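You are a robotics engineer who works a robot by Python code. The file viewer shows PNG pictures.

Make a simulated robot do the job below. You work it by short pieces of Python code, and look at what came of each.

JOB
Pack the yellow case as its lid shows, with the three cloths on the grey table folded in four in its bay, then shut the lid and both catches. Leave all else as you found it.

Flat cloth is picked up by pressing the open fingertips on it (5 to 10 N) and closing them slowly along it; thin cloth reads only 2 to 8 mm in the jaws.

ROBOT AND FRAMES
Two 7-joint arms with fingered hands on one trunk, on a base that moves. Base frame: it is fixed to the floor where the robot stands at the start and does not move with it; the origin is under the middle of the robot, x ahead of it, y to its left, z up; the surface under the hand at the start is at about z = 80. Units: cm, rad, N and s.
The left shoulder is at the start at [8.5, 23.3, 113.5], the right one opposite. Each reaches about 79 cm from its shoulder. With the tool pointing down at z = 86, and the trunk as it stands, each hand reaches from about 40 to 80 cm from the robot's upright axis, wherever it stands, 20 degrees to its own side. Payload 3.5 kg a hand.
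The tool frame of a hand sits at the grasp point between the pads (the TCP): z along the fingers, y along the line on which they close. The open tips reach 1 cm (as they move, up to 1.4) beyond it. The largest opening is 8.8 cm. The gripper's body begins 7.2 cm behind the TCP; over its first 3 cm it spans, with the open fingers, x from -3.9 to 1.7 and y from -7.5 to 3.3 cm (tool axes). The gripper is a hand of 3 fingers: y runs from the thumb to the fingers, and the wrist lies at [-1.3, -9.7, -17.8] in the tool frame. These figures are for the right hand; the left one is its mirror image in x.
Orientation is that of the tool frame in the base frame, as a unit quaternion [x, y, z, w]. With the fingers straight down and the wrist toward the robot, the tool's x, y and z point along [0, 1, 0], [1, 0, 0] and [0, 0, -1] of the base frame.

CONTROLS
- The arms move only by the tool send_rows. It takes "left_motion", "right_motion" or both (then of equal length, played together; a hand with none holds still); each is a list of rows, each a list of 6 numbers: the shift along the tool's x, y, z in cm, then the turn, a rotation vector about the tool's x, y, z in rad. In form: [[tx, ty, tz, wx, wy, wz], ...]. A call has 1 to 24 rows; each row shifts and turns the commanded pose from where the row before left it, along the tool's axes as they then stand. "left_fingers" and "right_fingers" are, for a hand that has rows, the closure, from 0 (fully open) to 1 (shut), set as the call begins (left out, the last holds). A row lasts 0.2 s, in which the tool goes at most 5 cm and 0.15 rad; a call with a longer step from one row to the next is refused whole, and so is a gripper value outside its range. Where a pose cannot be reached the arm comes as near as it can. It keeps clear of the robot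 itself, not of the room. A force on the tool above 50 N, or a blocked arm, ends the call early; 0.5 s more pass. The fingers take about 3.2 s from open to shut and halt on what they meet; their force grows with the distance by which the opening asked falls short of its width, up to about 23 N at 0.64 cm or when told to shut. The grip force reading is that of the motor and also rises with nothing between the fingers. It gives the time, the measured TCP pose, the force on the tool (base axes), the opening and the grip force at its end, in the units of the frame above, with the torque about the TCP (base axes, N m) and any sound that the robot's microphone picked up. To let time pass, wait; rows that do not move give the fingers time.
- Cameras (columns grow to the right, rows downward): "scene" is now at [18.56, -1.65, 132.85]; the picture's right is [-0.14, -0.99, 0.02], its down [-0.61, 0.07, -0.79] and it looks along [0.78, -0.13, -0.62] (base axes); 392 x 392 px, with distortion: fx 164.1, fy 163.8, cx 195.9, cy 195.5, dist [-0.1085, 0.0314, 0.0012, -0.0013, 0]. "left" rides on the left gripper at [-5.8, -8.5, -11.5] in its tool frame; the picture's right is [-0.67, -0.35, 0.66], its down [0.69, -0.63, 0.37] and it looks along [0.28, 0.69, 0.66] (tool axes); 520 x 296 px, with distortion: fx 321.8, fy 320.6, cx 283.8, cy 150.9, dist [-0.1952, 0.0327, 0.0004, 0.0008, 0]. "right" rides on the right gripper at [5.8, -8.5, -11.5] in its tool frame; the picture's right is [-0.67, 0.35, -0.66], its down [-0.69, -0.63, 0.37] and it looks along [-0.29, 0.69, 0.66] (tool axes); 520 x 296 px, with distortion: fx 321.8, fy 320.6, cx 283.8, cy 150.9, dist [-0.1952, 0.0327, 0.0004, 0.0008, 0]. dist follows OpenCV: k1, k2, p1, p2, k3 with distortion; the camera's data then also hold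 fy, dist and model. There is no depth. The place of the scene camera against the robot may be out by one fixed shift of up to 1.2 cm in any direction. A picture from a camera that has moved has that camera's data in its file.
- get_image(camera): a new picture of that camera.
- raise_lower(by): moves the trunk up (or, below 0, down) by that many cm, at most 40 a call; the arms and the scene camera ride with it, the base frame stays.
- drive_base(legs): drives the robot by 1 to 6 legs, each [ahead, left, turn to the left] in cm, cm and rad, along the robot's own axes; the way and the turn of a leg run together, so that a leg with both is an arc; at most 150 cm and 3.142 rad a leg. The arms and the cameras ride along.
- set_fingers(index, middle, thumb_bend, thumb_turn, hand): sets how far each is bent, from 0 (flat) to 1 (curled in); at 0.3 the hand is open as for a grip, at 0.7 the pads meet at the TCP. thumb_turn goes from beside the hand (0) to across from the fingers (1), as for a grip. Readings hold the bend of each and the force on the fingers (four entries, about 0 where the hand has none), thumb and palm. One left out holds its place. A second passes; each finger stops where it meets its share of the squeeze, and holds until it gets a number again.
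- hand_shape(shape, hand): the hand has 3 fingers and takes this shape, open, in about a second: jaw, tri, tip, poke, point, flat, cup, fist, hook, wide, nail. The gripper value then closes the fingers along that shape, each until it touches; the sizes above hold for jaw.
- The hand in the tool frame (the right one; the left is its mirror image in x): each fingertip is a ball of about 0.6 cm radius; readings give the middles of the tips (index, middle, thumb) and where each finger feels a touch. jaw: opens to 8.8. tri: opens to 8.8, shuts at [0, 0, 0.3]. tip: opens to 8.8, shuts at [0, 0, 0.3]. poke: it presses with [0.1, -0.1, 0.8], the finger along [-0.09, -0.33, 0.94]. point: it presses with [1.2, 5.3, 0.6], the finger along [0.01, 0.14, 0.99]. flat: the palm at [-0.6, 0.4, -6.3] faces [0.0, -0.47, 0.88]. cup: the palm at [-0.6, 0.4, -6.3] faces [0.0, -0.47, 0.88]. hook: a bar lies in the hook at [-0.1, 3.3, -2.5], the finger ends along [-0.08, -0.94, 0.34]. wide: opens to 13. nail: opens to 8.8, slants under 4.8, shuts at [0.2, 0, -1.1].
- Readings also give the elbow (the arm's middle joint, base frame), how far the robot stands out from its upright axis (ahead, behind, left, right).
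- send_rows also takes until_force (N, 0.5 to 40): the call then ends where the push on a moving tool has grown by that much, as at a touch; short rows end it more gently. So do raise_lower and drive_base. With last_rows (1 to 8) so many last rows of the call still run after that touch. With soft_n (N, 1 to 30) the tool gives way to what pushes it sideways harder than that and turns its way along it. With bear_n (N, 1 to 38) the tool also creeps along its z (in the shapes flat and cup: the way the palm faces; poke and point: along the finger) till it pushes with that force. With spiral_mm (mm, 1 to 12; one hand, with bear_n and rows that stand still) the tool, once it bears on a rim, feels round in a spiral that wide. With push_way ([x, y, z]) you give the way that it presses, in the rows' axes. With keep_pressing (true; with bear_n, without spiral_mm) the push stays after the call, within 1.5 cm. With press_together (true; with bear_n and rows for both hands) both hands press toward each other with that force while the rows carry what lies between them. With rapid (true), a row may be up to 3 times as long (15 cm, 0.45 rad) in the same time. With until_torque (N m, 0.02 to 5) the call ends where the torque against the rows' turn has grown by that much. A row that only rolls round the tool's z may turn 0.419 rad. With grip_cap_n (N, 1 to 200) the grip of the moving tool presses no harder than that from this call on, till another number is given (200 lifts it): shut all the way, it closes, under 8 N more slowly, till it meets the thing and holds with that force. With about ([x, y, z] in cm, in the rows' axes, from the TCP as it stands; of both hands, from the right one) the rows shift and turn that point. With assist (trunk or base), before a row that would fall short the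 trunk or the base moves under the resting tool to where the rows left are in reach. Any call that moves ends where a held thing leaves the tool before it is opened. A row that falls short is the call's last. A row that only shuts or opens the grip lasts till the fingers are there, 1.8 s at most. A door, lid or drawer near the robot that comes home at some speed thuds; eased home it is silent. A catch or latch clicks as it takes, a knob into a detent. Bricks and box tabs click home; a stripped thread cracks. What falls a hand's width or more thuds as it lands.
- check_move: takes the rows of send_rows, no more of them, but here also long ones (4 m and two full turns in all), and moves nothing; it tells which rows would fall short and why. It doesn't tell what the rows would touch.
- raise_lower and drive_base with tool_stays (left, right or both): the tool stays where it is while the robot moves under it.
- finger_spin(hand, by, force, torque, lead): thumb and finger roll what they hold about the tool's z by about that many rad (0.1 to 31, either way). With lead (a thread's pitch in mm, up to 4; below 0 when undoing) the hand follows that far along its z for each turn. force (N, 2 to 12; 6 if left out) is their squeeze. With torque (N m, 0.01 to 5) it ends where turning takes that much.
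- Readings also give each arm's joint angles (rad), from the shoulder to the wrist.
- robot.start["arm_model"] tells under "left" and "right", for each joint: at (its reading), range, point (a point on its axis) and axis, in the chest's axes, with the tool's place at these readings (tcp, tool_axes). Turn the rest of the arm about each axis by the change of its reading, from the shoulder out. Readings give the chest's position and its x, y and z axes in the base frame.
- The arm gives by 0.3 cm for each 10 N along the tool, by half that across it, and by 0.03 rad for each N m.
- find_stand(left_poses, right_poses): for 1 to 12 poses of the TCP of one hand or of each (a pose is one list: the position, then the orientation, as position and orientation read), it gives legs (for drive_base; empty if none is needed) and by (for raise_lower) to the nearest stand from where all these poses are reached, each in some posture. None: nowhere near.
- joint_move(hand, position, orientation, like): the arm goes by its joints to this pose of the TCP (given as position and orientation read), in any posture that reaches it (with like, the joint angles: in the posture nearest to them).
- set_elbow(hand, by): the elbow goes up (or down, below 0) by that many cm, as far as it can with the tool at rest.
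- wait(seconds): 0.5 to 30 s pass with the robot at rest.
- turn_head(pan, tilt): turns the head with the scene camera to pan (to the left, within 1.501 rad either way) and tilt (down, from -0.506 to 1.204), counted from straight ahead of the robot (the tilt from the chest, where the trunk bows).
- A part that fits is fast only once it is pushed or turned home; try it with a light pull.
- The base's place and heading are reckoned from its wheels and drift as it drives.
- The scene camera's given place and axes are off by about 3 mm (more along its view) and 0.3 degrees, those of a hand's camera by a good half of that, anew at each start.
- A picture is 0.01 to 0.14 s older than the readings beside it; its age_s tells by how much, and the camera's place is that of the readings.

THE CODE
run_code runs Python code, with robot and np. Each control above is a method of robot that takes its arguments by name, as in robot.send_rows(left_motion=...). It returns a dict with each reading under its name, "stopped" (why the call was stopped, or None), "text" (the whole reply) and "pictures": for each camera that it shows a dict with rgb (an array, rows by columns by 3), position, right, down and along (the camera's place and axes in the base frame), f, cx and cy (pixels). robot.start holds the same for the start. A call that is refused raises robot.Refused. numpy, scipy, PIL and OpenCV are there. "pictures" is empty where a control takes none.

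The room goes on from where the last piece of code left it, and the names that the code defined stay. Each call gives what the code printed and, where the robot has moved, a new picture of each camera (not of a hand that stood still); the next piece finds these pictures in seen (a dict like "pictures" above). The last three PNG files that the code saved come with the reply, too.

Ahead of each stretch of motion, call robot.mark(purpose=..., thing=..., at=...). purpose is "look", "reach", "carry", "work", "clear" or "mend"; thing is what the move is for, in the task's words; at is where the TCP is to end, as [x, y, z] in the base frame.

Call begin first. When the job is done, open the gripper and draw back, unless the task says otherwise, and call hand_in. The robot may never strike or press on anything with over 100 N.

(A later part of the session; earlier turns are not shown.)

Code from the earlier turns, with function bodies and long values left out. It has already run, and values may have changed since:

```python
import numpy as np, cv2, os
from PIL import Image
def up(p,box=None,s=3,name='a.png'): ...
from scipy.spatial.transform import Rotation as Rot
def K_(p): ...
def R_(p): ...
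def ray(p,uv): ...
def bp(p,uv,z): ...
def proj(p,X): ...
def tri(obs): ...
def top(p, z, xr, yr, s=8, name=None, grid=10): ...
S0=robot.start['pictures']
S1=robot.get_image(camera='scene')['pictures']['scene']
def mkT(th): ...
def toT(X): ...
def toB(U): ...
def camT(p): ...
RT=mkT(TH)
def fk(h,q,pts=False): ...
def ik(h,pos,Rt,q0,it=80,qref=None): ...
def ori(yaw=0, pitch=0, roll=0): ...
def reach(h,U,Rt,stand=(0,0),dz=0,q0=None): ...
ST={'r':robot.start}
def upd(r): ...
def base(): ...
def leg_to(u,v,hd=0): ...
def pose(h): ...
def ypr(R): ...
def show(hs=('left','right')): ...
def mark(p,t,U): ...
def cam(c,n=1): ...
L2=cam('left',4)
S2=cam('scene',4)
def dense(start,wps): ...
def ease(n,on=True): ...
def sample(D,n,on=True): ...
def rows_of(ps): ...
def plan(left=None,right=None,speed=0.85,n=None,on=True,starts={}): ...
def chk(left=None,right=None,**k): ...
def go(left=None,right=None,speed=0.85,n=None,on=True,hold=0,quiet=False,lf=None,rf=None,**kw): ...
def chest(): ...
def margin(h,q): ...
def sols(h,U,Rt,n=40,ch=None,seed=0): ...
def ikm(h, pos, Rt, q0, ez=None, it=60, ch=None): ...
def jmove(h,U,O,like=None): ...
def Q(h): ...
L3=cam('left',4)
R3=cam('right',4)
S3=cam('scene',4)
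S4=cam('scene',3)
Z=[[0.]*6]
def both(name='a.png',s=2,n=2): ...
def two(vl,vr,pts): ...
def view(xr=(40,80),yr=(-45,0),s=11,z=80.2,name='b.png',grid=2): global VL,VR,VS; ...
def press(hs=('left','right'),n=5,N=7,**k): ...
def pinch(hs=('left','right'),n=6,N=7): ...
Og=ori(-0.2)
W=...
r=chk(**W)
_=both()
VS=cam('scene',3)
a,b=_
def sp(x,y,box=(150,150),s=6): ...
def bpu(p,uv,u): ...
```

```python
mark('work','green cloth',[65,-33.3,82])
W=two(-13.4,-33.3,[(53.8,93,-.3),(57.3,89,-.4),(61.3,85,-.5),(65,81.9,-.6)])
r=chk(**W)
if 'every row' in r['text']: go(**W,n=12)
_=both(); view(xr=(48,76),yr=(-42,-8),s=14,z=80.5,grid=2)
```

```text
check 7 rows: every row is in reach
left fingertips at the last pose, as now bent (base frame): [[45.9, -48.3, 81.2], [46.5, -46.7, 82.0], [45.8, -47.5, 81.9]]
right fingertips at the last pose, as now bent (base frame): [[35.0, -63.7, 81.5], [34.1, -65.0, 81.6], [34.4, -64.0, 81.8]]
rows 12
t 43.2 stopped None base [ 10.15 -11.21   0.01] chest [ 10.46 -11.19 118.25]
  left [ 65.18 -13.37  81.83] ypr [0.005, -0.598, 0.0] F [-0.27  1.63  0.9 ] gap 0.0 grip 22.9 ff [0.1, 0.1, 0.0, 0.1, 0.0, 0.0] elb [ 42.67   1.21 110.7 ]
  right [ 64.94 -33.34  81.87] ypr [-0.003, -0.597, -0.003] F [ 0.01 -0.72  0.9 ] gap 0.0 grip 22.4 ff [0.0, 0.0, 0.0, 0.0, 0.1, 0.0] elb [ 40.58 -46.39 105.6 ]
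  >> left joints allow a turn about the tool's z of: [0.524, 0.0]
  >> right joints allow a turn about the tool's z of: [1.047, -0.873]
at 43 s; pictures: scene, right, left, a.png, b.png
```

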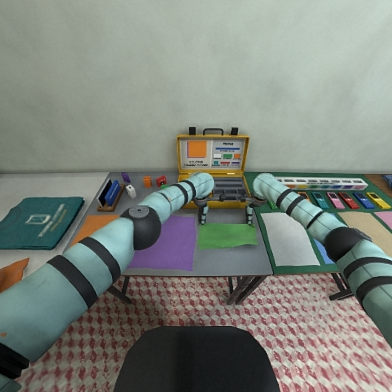

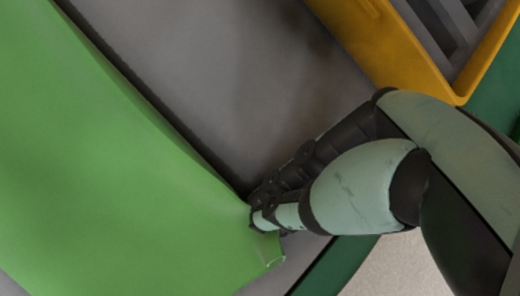

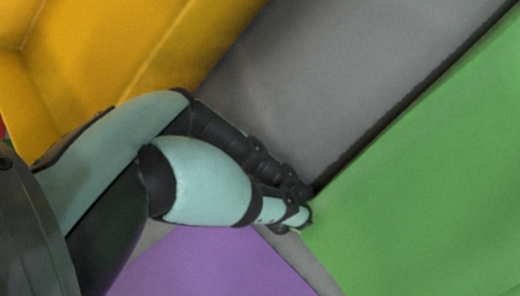

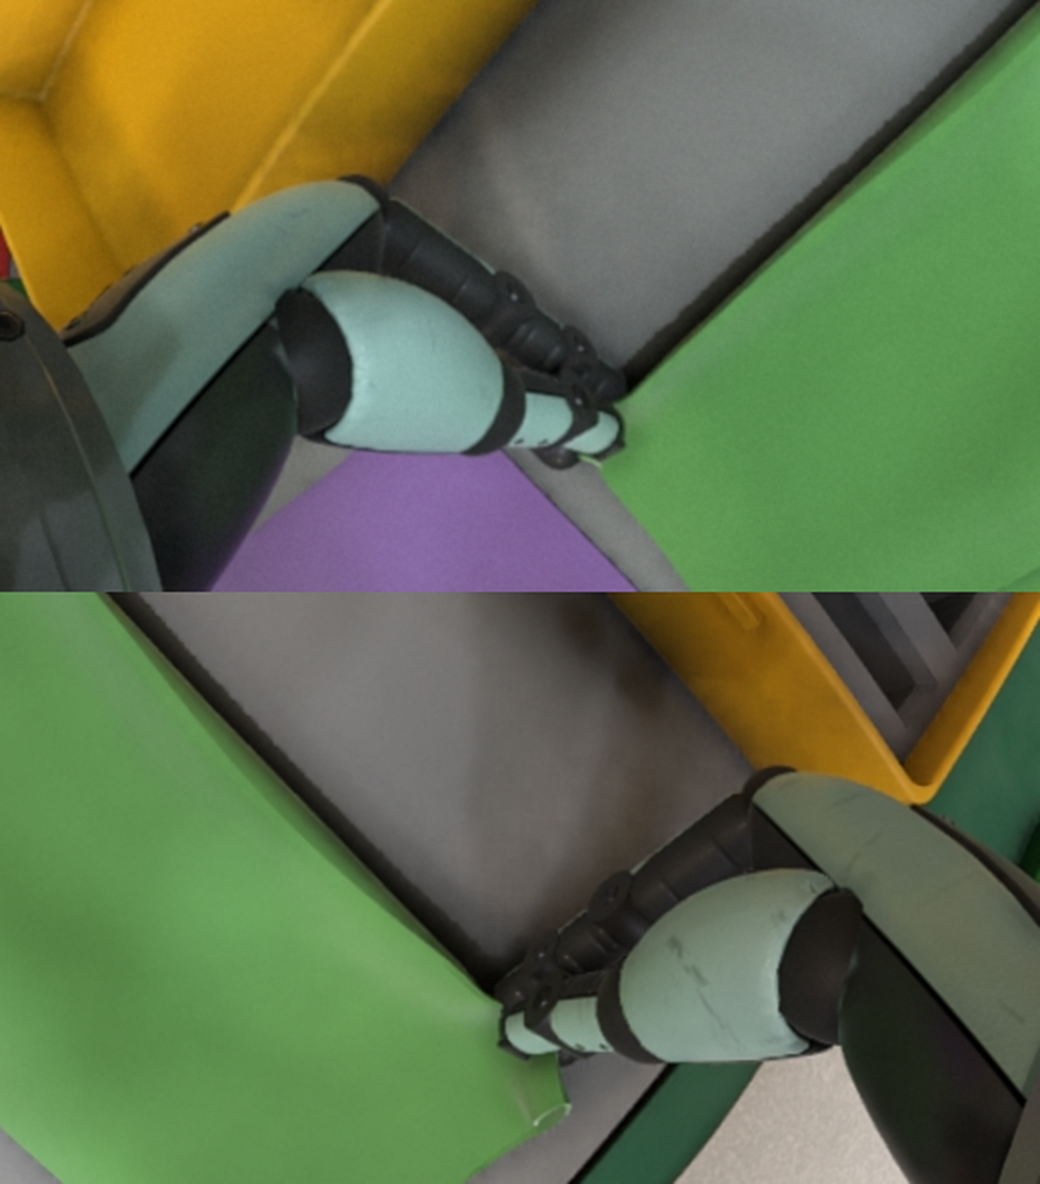

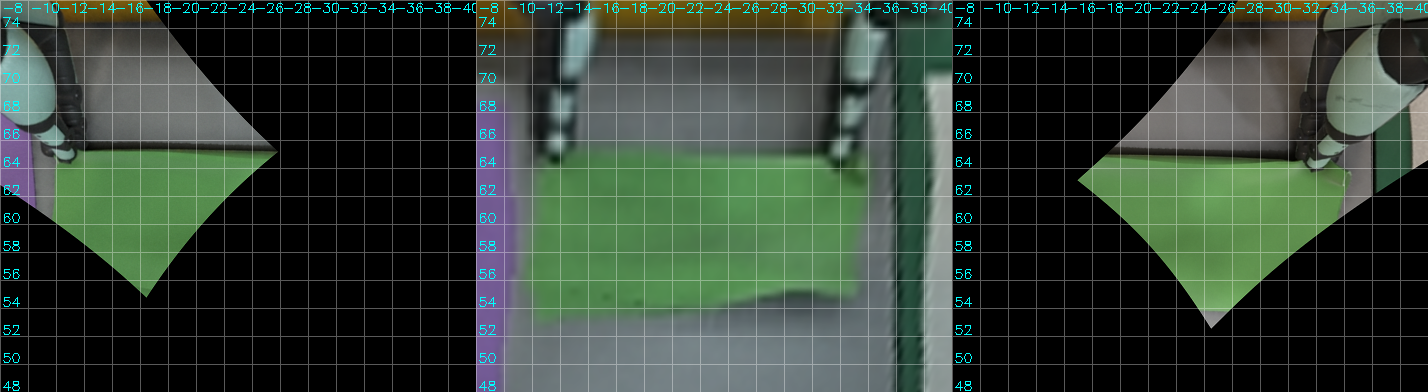

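```python
def multi(segs,starts=None):
    # segs: list of dicts(left=,right=,n=,speed=,on=,hold=) chained into one row list
    st=dict(starts or {}); out={}
    for s in segs:
        s=dict(s); hold=s.pop('hold',0)
        for h in ('left','right'):
            if h in s and h not in st: st[h]=pose(h)
        m=plan(starts=st,**s)
        for k,v in m.items():
            out.setdefault(k,[]).extend(v+Z*hold); h=k[:-7]
            O=[w[1] for w in s[h] if w[1] is not None]
            st[h]=(np.array(s[h][-1][0],float),O[-1] if O else st[h][1])
    return out
def run(m,lf=None,rf=None,check=True,quiet=False,**kw):
    N=len(list(m.values())[0])
    if check:
        if N<=24: c=robot.check_move(**m)
        else:
            mm={}
            for k,v in m.items():
                ps=[(np.zeros(3),np.eye(3))]
                for r_ in v: ps.append((ps[-1][0]+ps[-1][1]@np.array(r_[:3]),ps[-1][1]@Rot.from_rotvec(r_[3:]).as_matrix()))
                mm[k]=rows_of([ps[i] for i in np.linspace(0,N,25).round().astype(int)])
            c=robot.check_move(**mm)
        if 'every row is in reach' not in c['text'] or 'fall short' in c['text']:
            print('NOT RUN',N,c['text']); return None
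        if check=='only': print('ok',N); return None
    nc=int(np.ceil(N/24)); per=int(np.ceil(N/nc))
    for i in range(0,N,per):
        a={k:v[i:i+per] for k,v in m.items()}
        if i==0:
            if lf is not None: a['left_fingers']=lf
            if rf is not None: a['right_fingers']=rf
        r=upd(robot.send_rows(**a,**kw))
        if r['stopped']: break
    if not quiet: print('rows',N); show([k[:-7] for k in m])
    return r
HP=np.pi/2
OL,OR=ori(-HP),ori(HP)
m=multi([dict(left=[([65.2,-13.4,82.9],None)],right=[([65,-33.3,82.9],None)],n=4,on=False),
         dict(left=[([63.5,-13.4,87],ori(-.3,-.4)),([57,-17,88],ori(-1.2,-.1)),([55.6,-23.6,84],OL)],
              right=[([64.5,-33.3,87],ori(.3,-.4)),([63.5,-30,88],ori(1.2,-.1)),([63.3,-23.6,84],OR)])])
run(m,check='only')
```

```text
ok 20
at 43 s; pictures: scene
```

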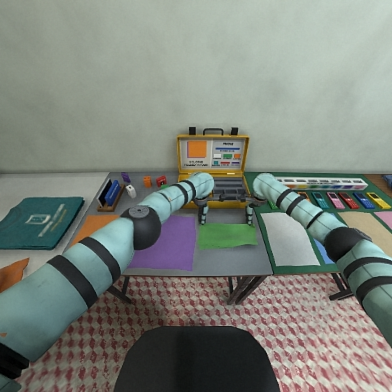

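```python
mark('reach','green cloth',[63.3,-23.6,84])
run(m,lf=0.65,rf=0.65,check=False)
print(Q('left'),Q('right'))
_=both(); view(xr=(48,76),yr=(-42,-8),s=14,z=80.5,grid=2)
```

```text
rows 20
t 47.7 stopped None base [ 10.15 -11.21   0.01] chest [ 10.47 -11.18 118.15]
  left [ 55.38 -23.51  84.09] ypr [-1.568, -0.001, -0.002] F [-0.27  1.99 -0.1 ] gap 3.24 grip 0.0 ff [0.1, 0.0, 0.1, 0.0, 0.1, 0.0] elb [ 43.91  11.62 107.6 ]
  right [ 63.31 -23.64  84.03] ypr [1.572, -0.006, 0.005] F [0.94 0.04 1.2 ] gap 3.27 grip 0.0 ff [0.0, 0.1, 0.0, 0.1, 0.0, 0.1] elb [ 38.52 -45.86 101.8 ]
  >> left joints allow a turn about the tool's z of: [0.873, -2.269]
  >> right joints allow a turn about the tool's z of: [1.396, -0.873]
[ 1.28  0.27 -1.3   1.24  1.76 -0.96 -0.23] [ 0.89  0.57 -0.61  1.23  1.9  -1.59 -0.61]
at 48 s; pictures: scene, right, left, a.png, b.png
```

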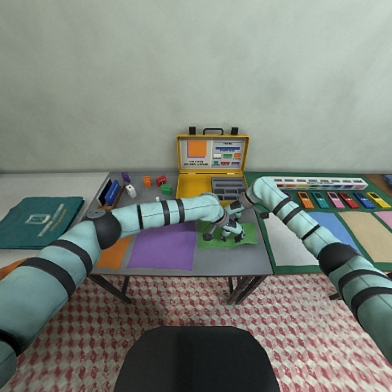

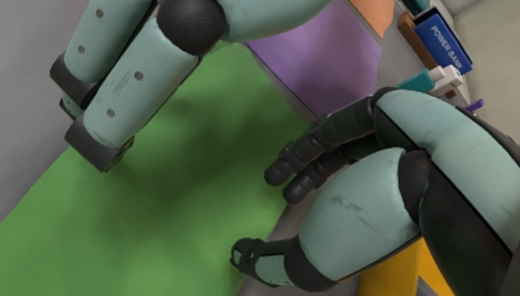

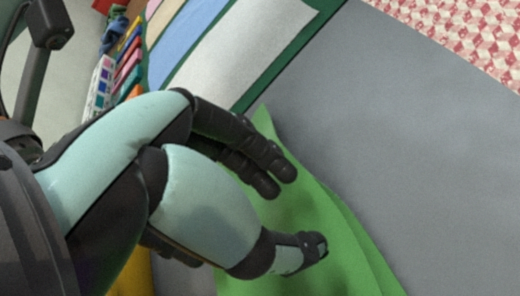

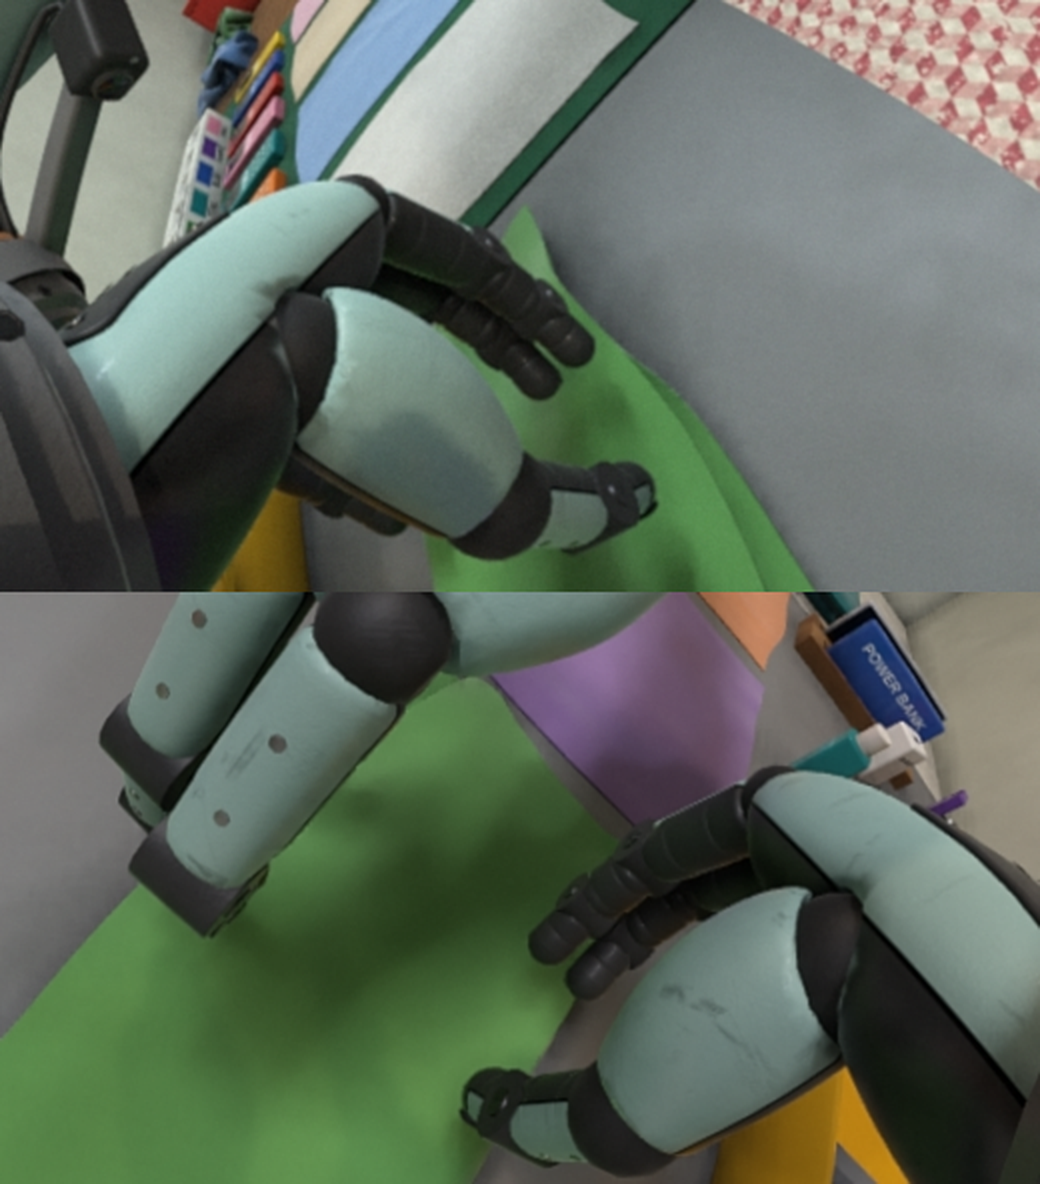

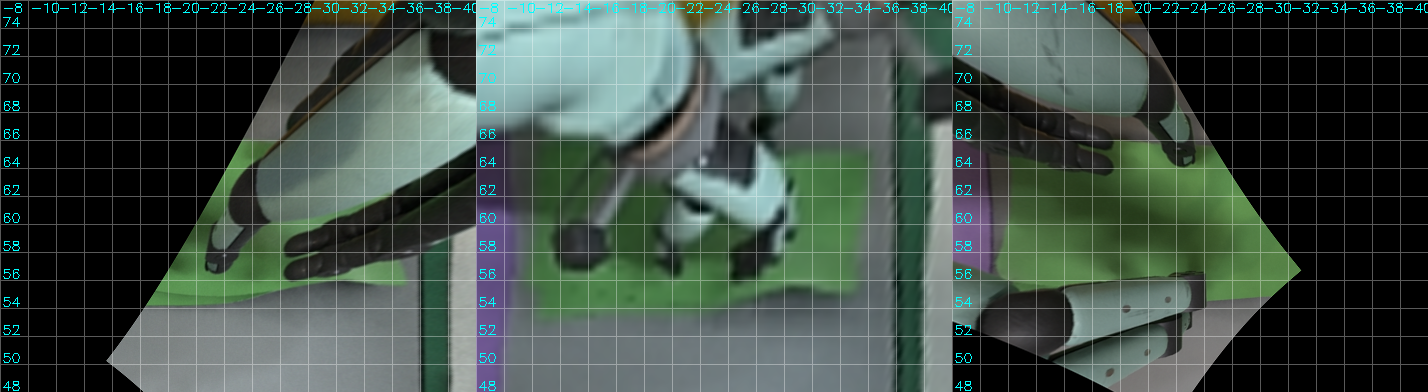

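```python
go(left=[([56.4,-23.8,81.8],OL)],right=[([64.0,-23.8,81.8],OR)],n=3,quiet=True)
press(n=4,N=7); pinch(n=6,N=7)
mark('work','green cloth',[64,-23.8,87])
go(left=[([56.4,-23.8,87],OL)],right=[([64.0,-23.8,87],OR)],n=5)
_=both(); VS=cam('scene',3); up(VS,(150,150,310,290),6,'b.png')
```

```text
t 50.6 stopped None base [ 10.15 -11.21   0.01] chest [ 10.45 -11.18 118.15]
  left [ 56.42 -23.87  81.16] ypr [-1.574, -0.001, 0.004] F [0.38 0.86 0.8 ] gap 3.24 grip 0.1 ff [0.1, 0.0, 0.0, 0.0, 0.0, 0.1] elb [ 43.01   9.92 105.9 ]
  right [ 64.06 -23.81  81.25] ypr [1.572, 0.005, -0.003] F [0.27 0.67 1.3 ] gap 3.27 grip 0.0 ff [0.0, 0.1, 0.1, 0.0, 0.0, 0.0] elb [ 38.48 -44.56 101.  ]
  >> left joints allow a turn about the tool's z of: [0.524, -2.094]
  >> right joints allow a turn about the tool's z of: [1.396, -0.698]
t 54.0 stopped None base [ 10.15 -11.21   0.01] chest [ 10.32 -11.13 118.16]
  left [ 56.46 -23.88  81.28] ypr [-1.574, -0.002, 0.008] F [3.01 1.45 7.4 ] gap 0.0 grip 23.2 ff [0.0, 0.1, 0.0, 0.0, 0.0, 0.1] elb [ 43.07   9.84 105.9 ]
  right [ 63.99 -23.7   81.2 ] ypr [1.572, 0.005, -0.003] F [-1.02 -0.82  7.5 ] gap 0.0 grip 22.9 ff [0.0, 0.0, 0.0, 0.0, 0.0, 0.0] elb [ 38.48 -44.56 100.9 ]
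  >> left joints allow a turn about the tool's z of: [0.524, -2.094]
  >> right joints allow a turn about the tool's z of: [1.396, -0.698]
[[[-0.47, 0.26, 0.3], [0.95, 0.27, 0.55], [0.14, -1.09, 0.43]], [[0.48, 0.07, 0.31], [-0.87, 0.04, 0.32], [0.11, -1.13, 0.31]]]
rows 5
t 55.4 stopped None base [ 10.15 -11.21   0.01] chest [ 10.46 -11.19 118.15]
  left [ 56.39 -23.84  86.71] ypr [-1.574, 0.005, -0.003] F [2.47 0.11 0.2 ] gap 0.0 grip 23.7 ff [0.0, 0.0, 0.1, 0.0, 0.0, 0.0] elb [ 44.35  11.32 108.7 ]
  right [ 64.03 -23.92  86.79] ypr [1.57, -0.004, 0.005] F [-0.79  1.16 -0.7 ] gap 0.0 grip 23.3 ff [0.0, 0.0, 0.0, 0.0, 0.1, 0.1] elb [ 39.33 -46.15 103.1 ]
  >> left joints allow a turn about the tool's z of: [0.698, -2.443]
  >> right joints allow a turn about the tool's z of: [1.396, -1.047]
at 55 s; pictures: scene, right, left, a.png, b.png
```

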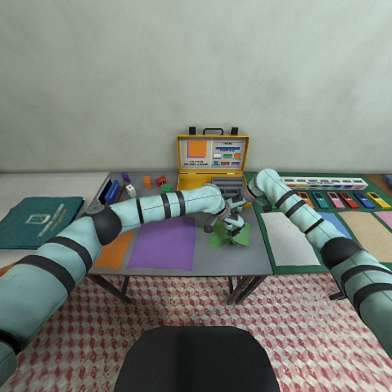

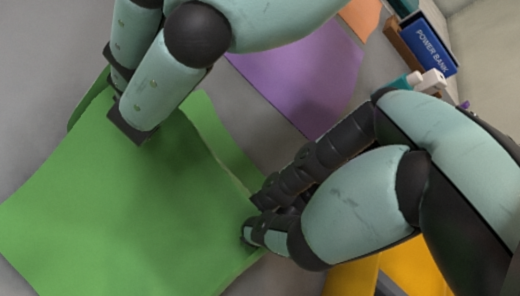

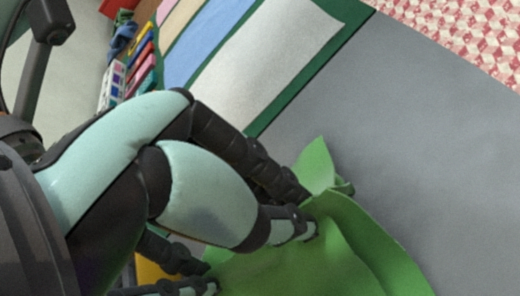

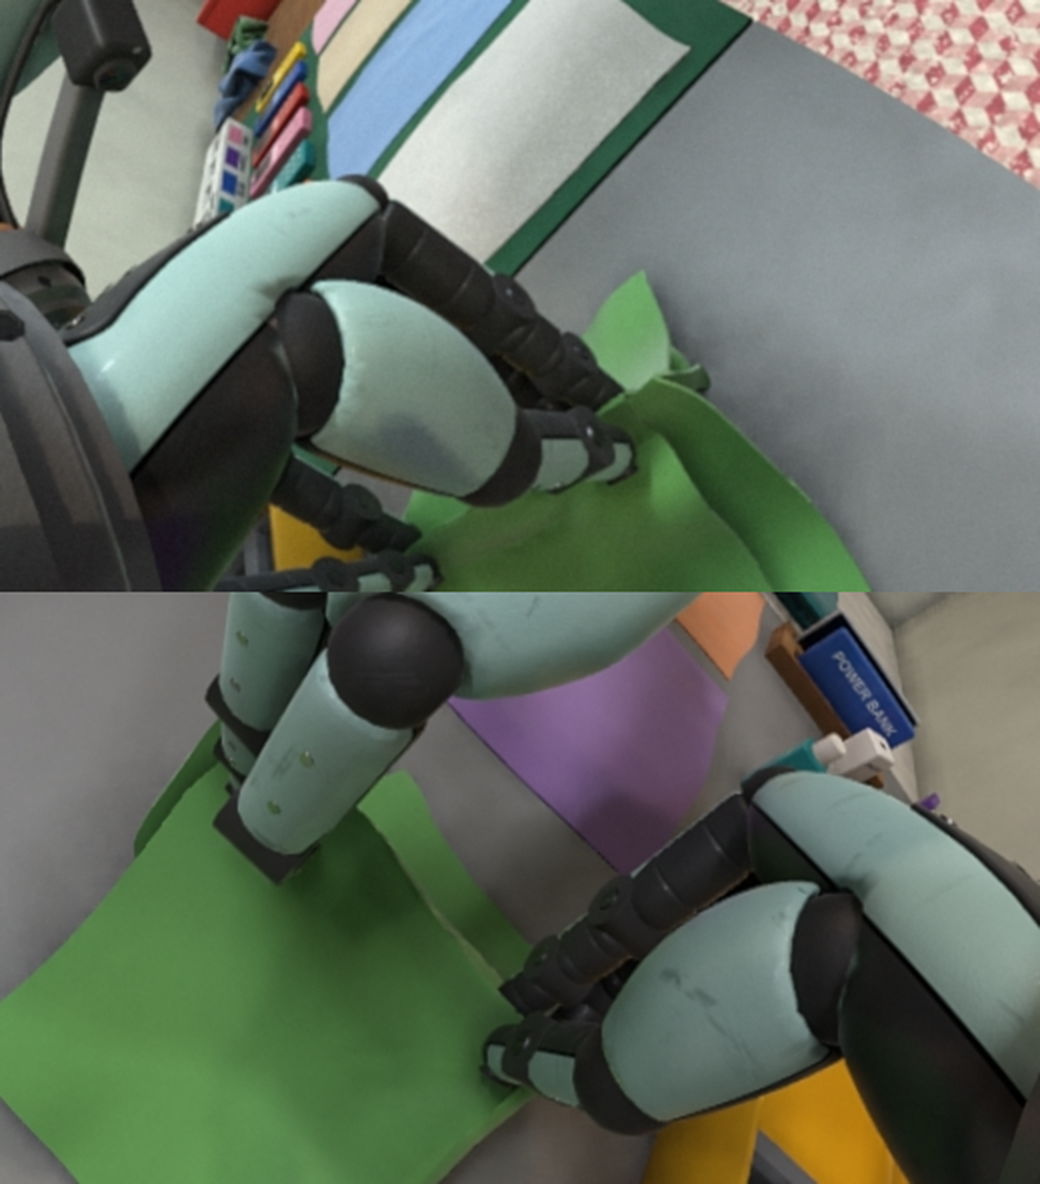

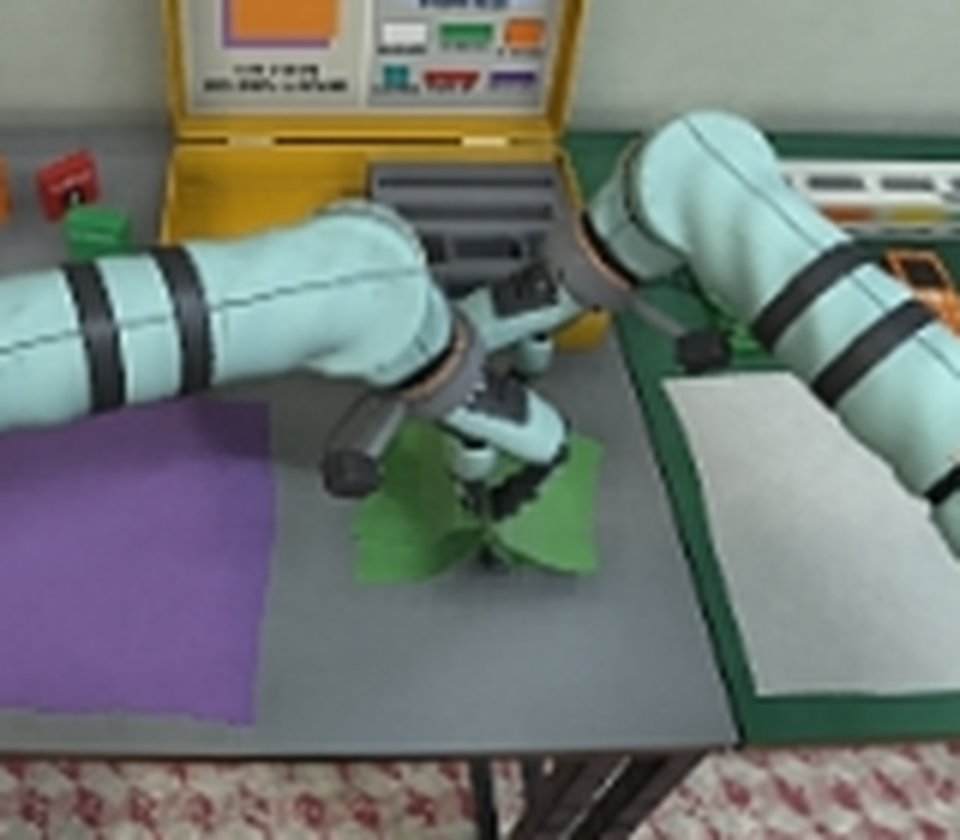

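```python
def tops(ps,z,xr,yr,s,name,grid=2,cols=None):
    ims=[top(p,z,xr,yr,s,None,grid) for p in ps]; cols=cols or len(ims)
    while len(ims)%cols: ims.append(np.zeros_like(ims[0]))
    Image.fromarray(np.vstack([np.hstack(ims[i:i+cols]) for i in range(0,len(ims),cols)])).save(name)
tops([L2,L3,R3,S4],85.5,(70,100),(-40,2),17,'a.png',cols=2)
up(L3,(190,0,520,200),4,'b.png')
```

```text
at 55 s; pictures: a.png, b.png
```

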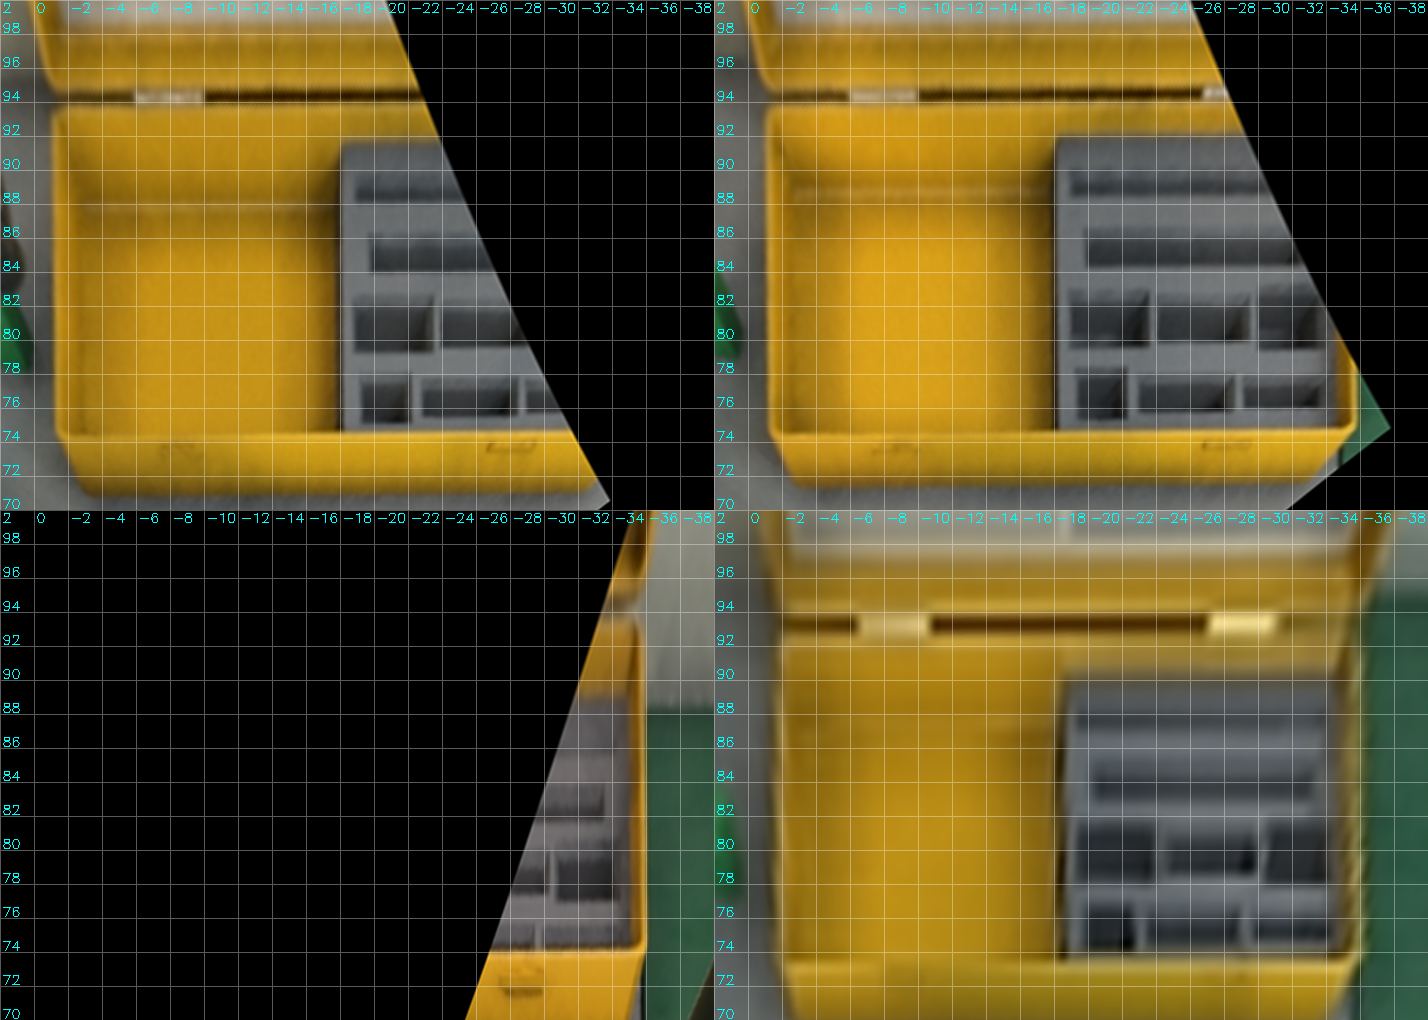

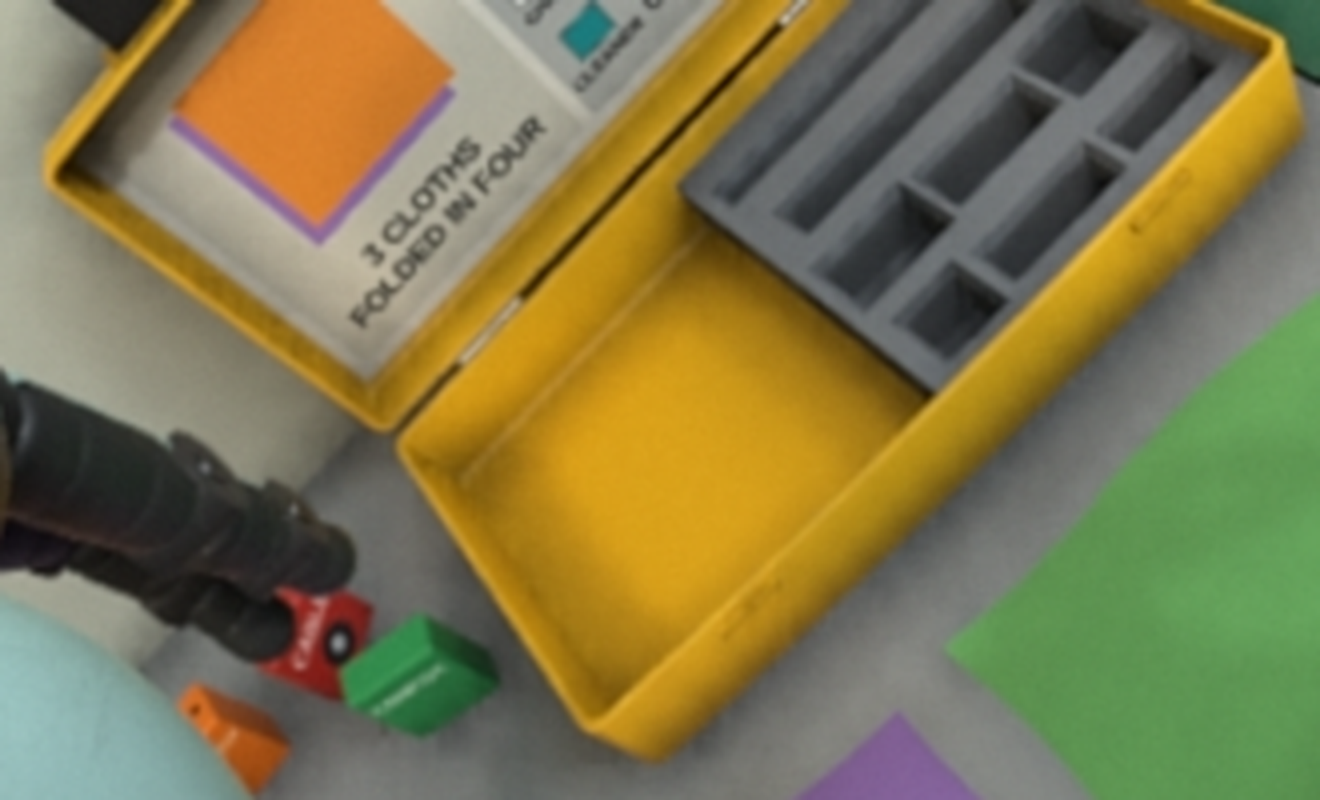

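```python
def lean(O,a): return Rot.from_euler('y',-a).as_matrix()@O
cp,cr=chest(); b0=base()
CHS={0:(np.array([2.35,0,111.93]),Rot.from_euler('y',0.177).as_matrix()),6:(np.array([0.3,0,118.15]),Rot.from_euler('y',0.106).as_matrix())}
for bu in (16,19,22):
  for dz in (0,6):
    for a in (0.2,0.35):
      c=(CHS[dz][0]+[bu,-11.2,0],CHS[dz][1]); out=[]
      for h,U,O in (('right',[87.1,-4.3,93],lean(ori(HP-.15),a)),('right',[87.1,-15,82],lean(ori(HP-.15),a)),('left',[79.5,-4.3,93],lean(ori(-HP+.15),a)),('left',[79.5,-15,82],lean(ori(-HP+.15,-.3),a))):
        q,ep,er=ik(h,c[1].T@(np.array(U)-c[0]),c[1].T@O,Q(h)); out.append('%.1f q4=%.2f'%(ep,q[3]))
      print(bu,dz,a,out)
# base outline
for P,uv in ((S2,[196,318]),(S3,[196,326])):
    print([bp(P,uv,z) for z in (20,30,45,60,75)])
up(S0['scene'],(130,340,270,392),7,'a.png'); up(S1,(100,320,240,392),7,'b.png')
```

```text
16 0 0.2 ['3.5 q4=0.17', '2.6 q4=0.06', '0.0 q4=1.18', '0.0 q4=0.56']
16 0 0.35 ['1.4 q4=0.38', '0.1 q4=0.19', '0.0 q4=1.34', '0.0 q4=0.88']
16 6 0.2 ['6.6 q4=0.06', '6.9 q4=0.06', '0.0 q4=0.95', '3.1 q4=0.06']
16 6 0.35 ['4.7 q4=0.06', '5.0 q4=0.06', '0.0 q4=1.14', '0.2 q4=0.20']
19 0 0.2 ['0.7 q4=0.28', '0.0 q4=0.43', '0.0 q4=1.37', '0.0 q4=0.90']
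19 0 0.35 ['0.0 q4=0.65', '0.0 q4=0.79', '0.0 q4=1.51', '0.0 q4=1.11']
19 6 0.2 ['3.7 q4=0.06', '3.8 q4=0.06', '0.0 q4=1.18', '0.0 q4=0.32']
19 6 0.35 ['1.5 q4=0.06', '1.7 q4=0.06', '0.0 q4=1.34', '0.0 q4=0.77']
22 0 0.2 ['0.0 q4=0.72', '0.0 q4=0.86', '0.0 q4=1.54', '0.0 q4=1.13']
22 0 0.35 ['0.0 q4=0.96', '0.0 q4=1.06', '0.0 q4=1.67', '0.0 q4=1.29']
22 6 0.2 ['0.5 q4=0.25', '0.5 q4=0.15', '0.0 q4=1.37', '0.0 q4=0.80']
22 6 0.35 ['0.0 q4=0.65', '0.0 q4=0.64', '0.0 q4=1.51', '0.0 q4=1.02']
[array([ 32.4 , -11.18,  20.  ]), array([ 31.96, -11.18,  30.  ]), array([ 31.31, -11.18,  45.  ]), array([ 30.66, -11.17,  60.  ]), array([ 30.01, -11.17,  75.  ])]
[array([ 33.56, -11.17,  20.  ]), array([ 32.76, -11.17,  30.  ]), array([ 31.56, -11.17,  45.  ]), array([ 30.36, -11.16,  60.  ]), array([ 29.16, -11.16,  75.  ])]
at 55 s; pictures: a.png, b.png
```

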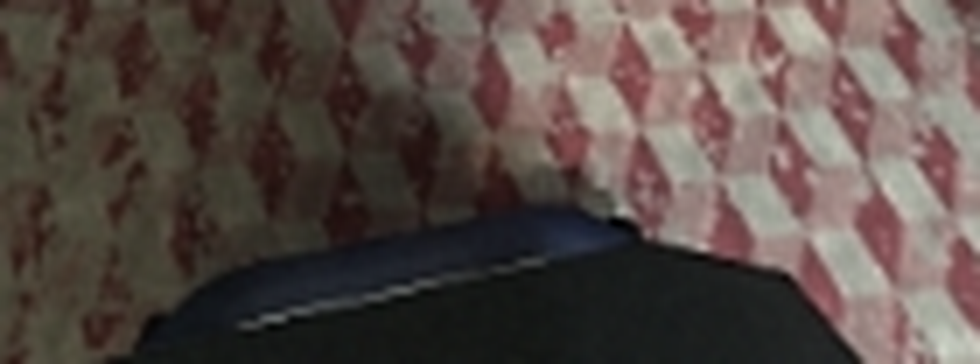

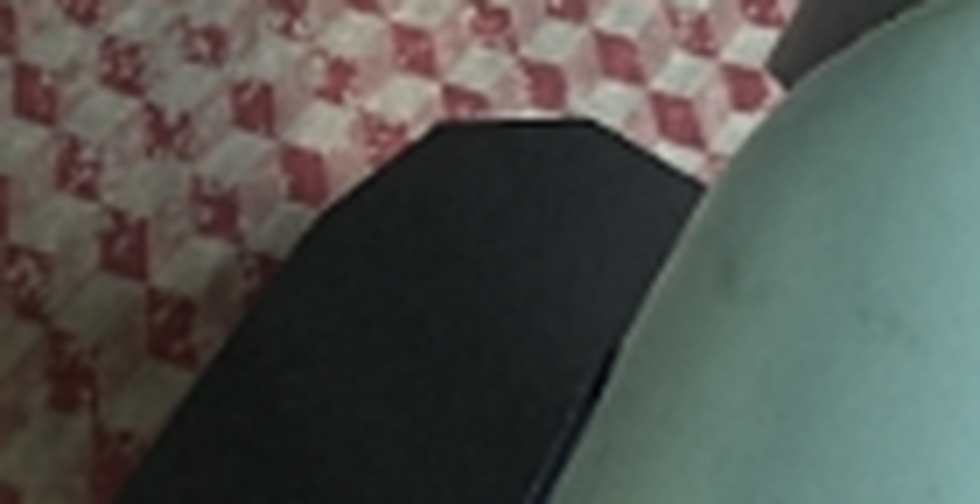

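```python
print(bp(S2,[[690/3,878/3],[705/3,880/3],[385/3,876/3]],0))
print(bp(camT(S1),[[608/3,884/3],[282/3,985/3]],0))
print(bp(camT(S0['scene']),[[525/3,908/3],[838/3,1085/3]],0))
print(bp(S0['scene'],[[165,373],[209,369.5]],20),bp(S0['scene'],[[165,373],[209,369.5]],35))
fs=robot.find_stand(right_poses=[list(map(float,np.r_[toB(U),Rot.from_matrix(RT@lean(ori(HP-.15),.3)).as_quat()])) for U in ([87.1,-4.3,93],[87.1,-15,82])],left_poses=[list(map(float,np.r_[toB(U),Rot.from_matrix(RT@lean(ori(-HP+.15),.3)).as_quat()])) for U in ([79.5,-4.3,93],[79.5,-15,82])])
print(fs)
```

```text
[[ 48.64 -35.48   0.  ]
 [ 48.13 -39.04   0.  ]
 [ 48.22  37.83   0.  ]]
[[ 48.17 -35.82   0.  ]
 [ 48.32  38.     0.  ]]
[[ 48.62  38.2    0.  ]
 [ 47.8  -35.3    0.  ]]
[[ 24.19   9.69  20.  ]
 [ 22.27 -11.7   20.  ]] [[ 23.44   8.18  35.  ]
 [ 21.78 -10.36  35.  ]]
{'stopped': None, 'text': 'legs: [[15.0, 7.5, 0.0]]\nby: -20.0', 'legs': [[15.0, 7.5, 0.0]], 'by': -20.0, 'pictures': {}}
at 55 s; pictures: scene
```

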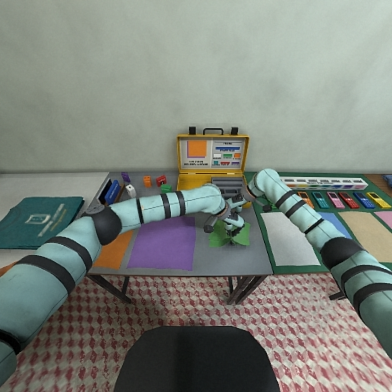

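```python
mark('carry','green cloth',[87.1,-6.5,99])
OLb,ORb=lean(ori(-HP+.1),.33),lean(ori(HP-.1),.33)
m=plan(left=[([56.6,-23.5,93],lean(OL,.1)),([60,-17,100],OLb)],right=[([64.4,-23.5,93],lean(OR,.1)),([67.9,-17,100],ORb)],n=9)
r=run(m)
if r is not None:
    upd(robot.drive_base(legs=[leg_to(22,-6)])); show(); print(ST['r']['stands out'])
_=both(); VS=cam('scene',3); up(VS,(120,100,320,290),5,'b.png')
```

```text
rows 9
t 57.7 stopped None base [ 10.15 -11.21   0.01] chest [ 10.47 -11.12 118.17]
  left [ 60.11 -16.94 100.04] ypr [-1.476, 0.03, 0.327] F [ 3.96  0.77 -0.6 ] gap 0.0 grip 23.1 ff [0.1, 0.0, 0.0, 0.0, 0.0, 0.0] elb [ 45.22  20.15 117.2 ]
  right [ 67.82 -16.91 100.05] ypr [1.475, 0.034, -0.328] F [-0.8  -0.07  0.4 ] gap 0.0 grip 22.6 ff [0.0, 0.0, 0.1, 0.0, 0.1, 0.0] elb [ 42.09 -44.87 107.2 ]
  >> left joints allow a turn about the tool's z of: [1.571, -1.92]
  >> right joints allow a turn about the tool's z of: [1.396, -2.793]
t 59.6 stopped None base [21.98 -5.21  0.  ] chest [ 22.31  -5.8  118.17]
  left [ 71.83 -11.82 100.05] ypr [-1.479, 0.03, 0.325] F [ 4.3   0.27 -0.1 ] gap 0.0 grip 22.8 ff [0.1, 0.1, 0.0, 0.0, 0.0, 0.0] elb [ 57.11  25.26 117.3 ]
  right [ 79.56 -11.82 100.04] ypr [1.471, 0.034, -0.328] F [-1.95  0.73  0.6 ] gap 0.0 grip 23.2 ff [0.0, 0.0, 0.0, 0.1, 0.0, 0.0] elb [ 53.62 -39.77 107.2 ]
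[60.0, 26.0, 37.0, 42.0]
at 61 s; pictures: scene, right, left, a.png, b.png
```

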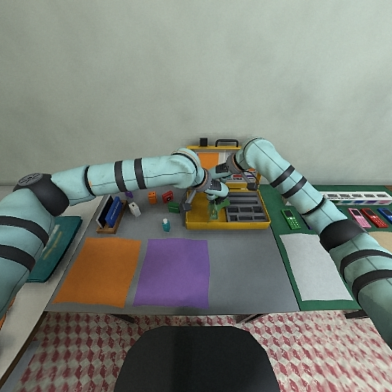

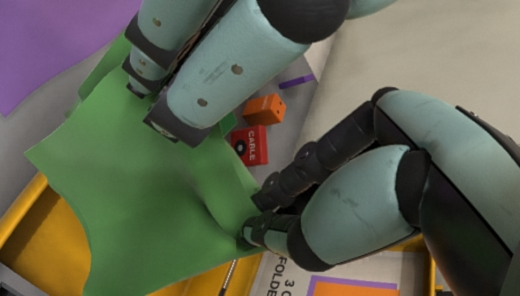

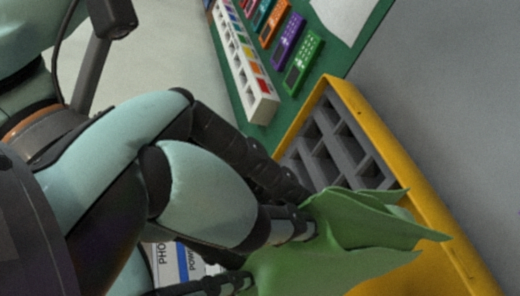

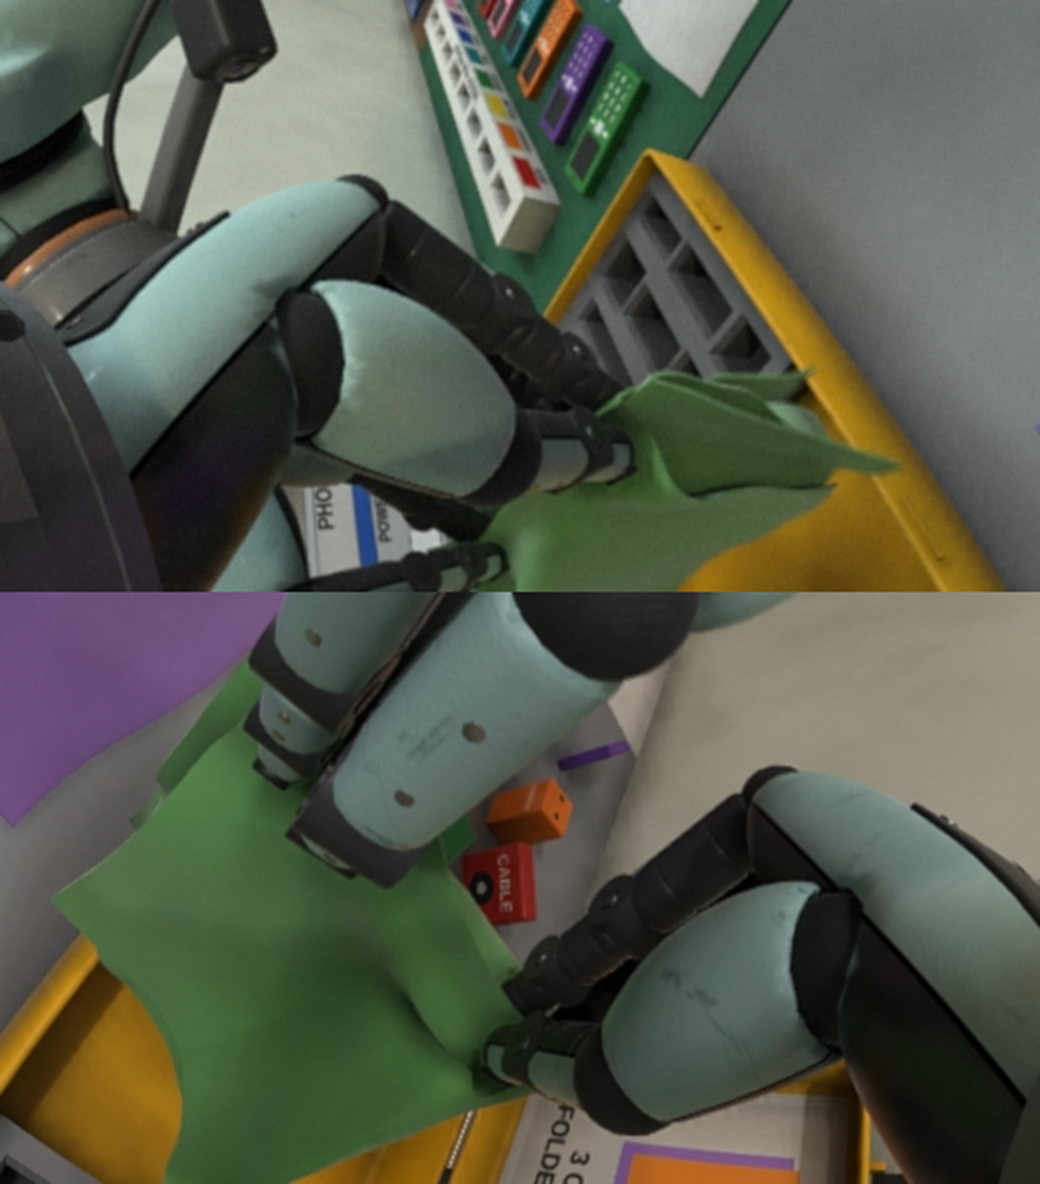

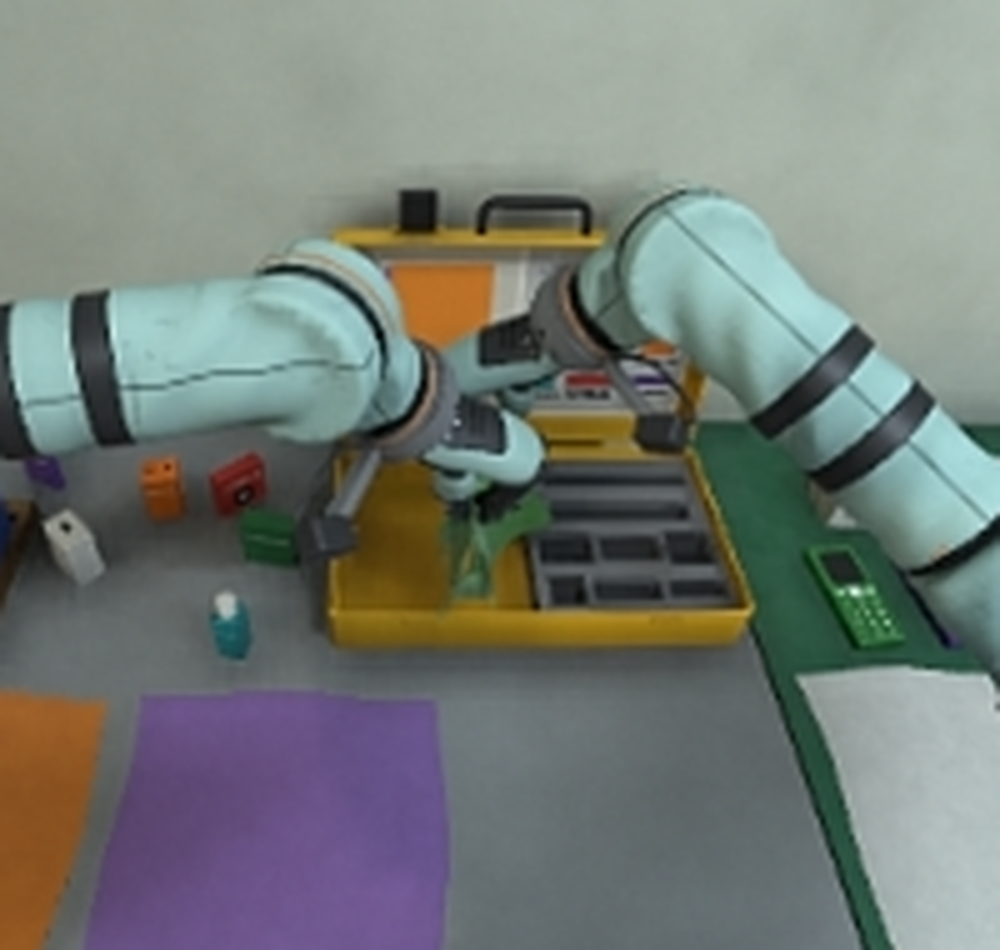

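```python
upd(robot.wait(seconds=0.5)); show()
a,b=_
print(a['position'],b['position'],VS['position'])
tops([a,b,VS,L3],85.3,(68,98),(-40,2),17,'a.png',cols=2)
print(tri([(a,[833/2,487/2]),(VS,sp(447,603,(120,100),5))]), tri([(a,[898/2,465/2]),(VS,sp(440,610,(120,100),5))]))
```

```text
t 61.6 stopped None base [21.96 -5.22  0.  ] chest [ 22.2   -5.83 118.17]
  left [ 71.83 -11.8  100.12] ypr [-1.479, 0.03, 0.325] F [ 3.83  0.07 -0.2 ] gap 0.0 grip 23.2 ff [0.1, 0.0, 0.0, 0.0, 0.0, 0.1] elb [ 57.11  25.26 117.3 ]
  right [ 79.5  -11.8  100.11] ypr [1.471, 0.035, -0.329] F [-0.43  1.16  0.1 ] gap 0.0 grip 23.2 ff [0.0, 0.1, 0.0, 0.0, 0.0, 0.0] elb [ 53.7  -39.71 107.2 ]
[ 61.74  -4.02 108.91] [ 69.48 -19.69 108.87] [ 35.95  -5.85 138.34]
(array([ 73.93, -11.15,  87.57]), [0.75, 0.75]) (array([ 71.18, -10.12,  89.27]), [0.02, 0.02])
at 62 s; pictures: scene, a.png
```

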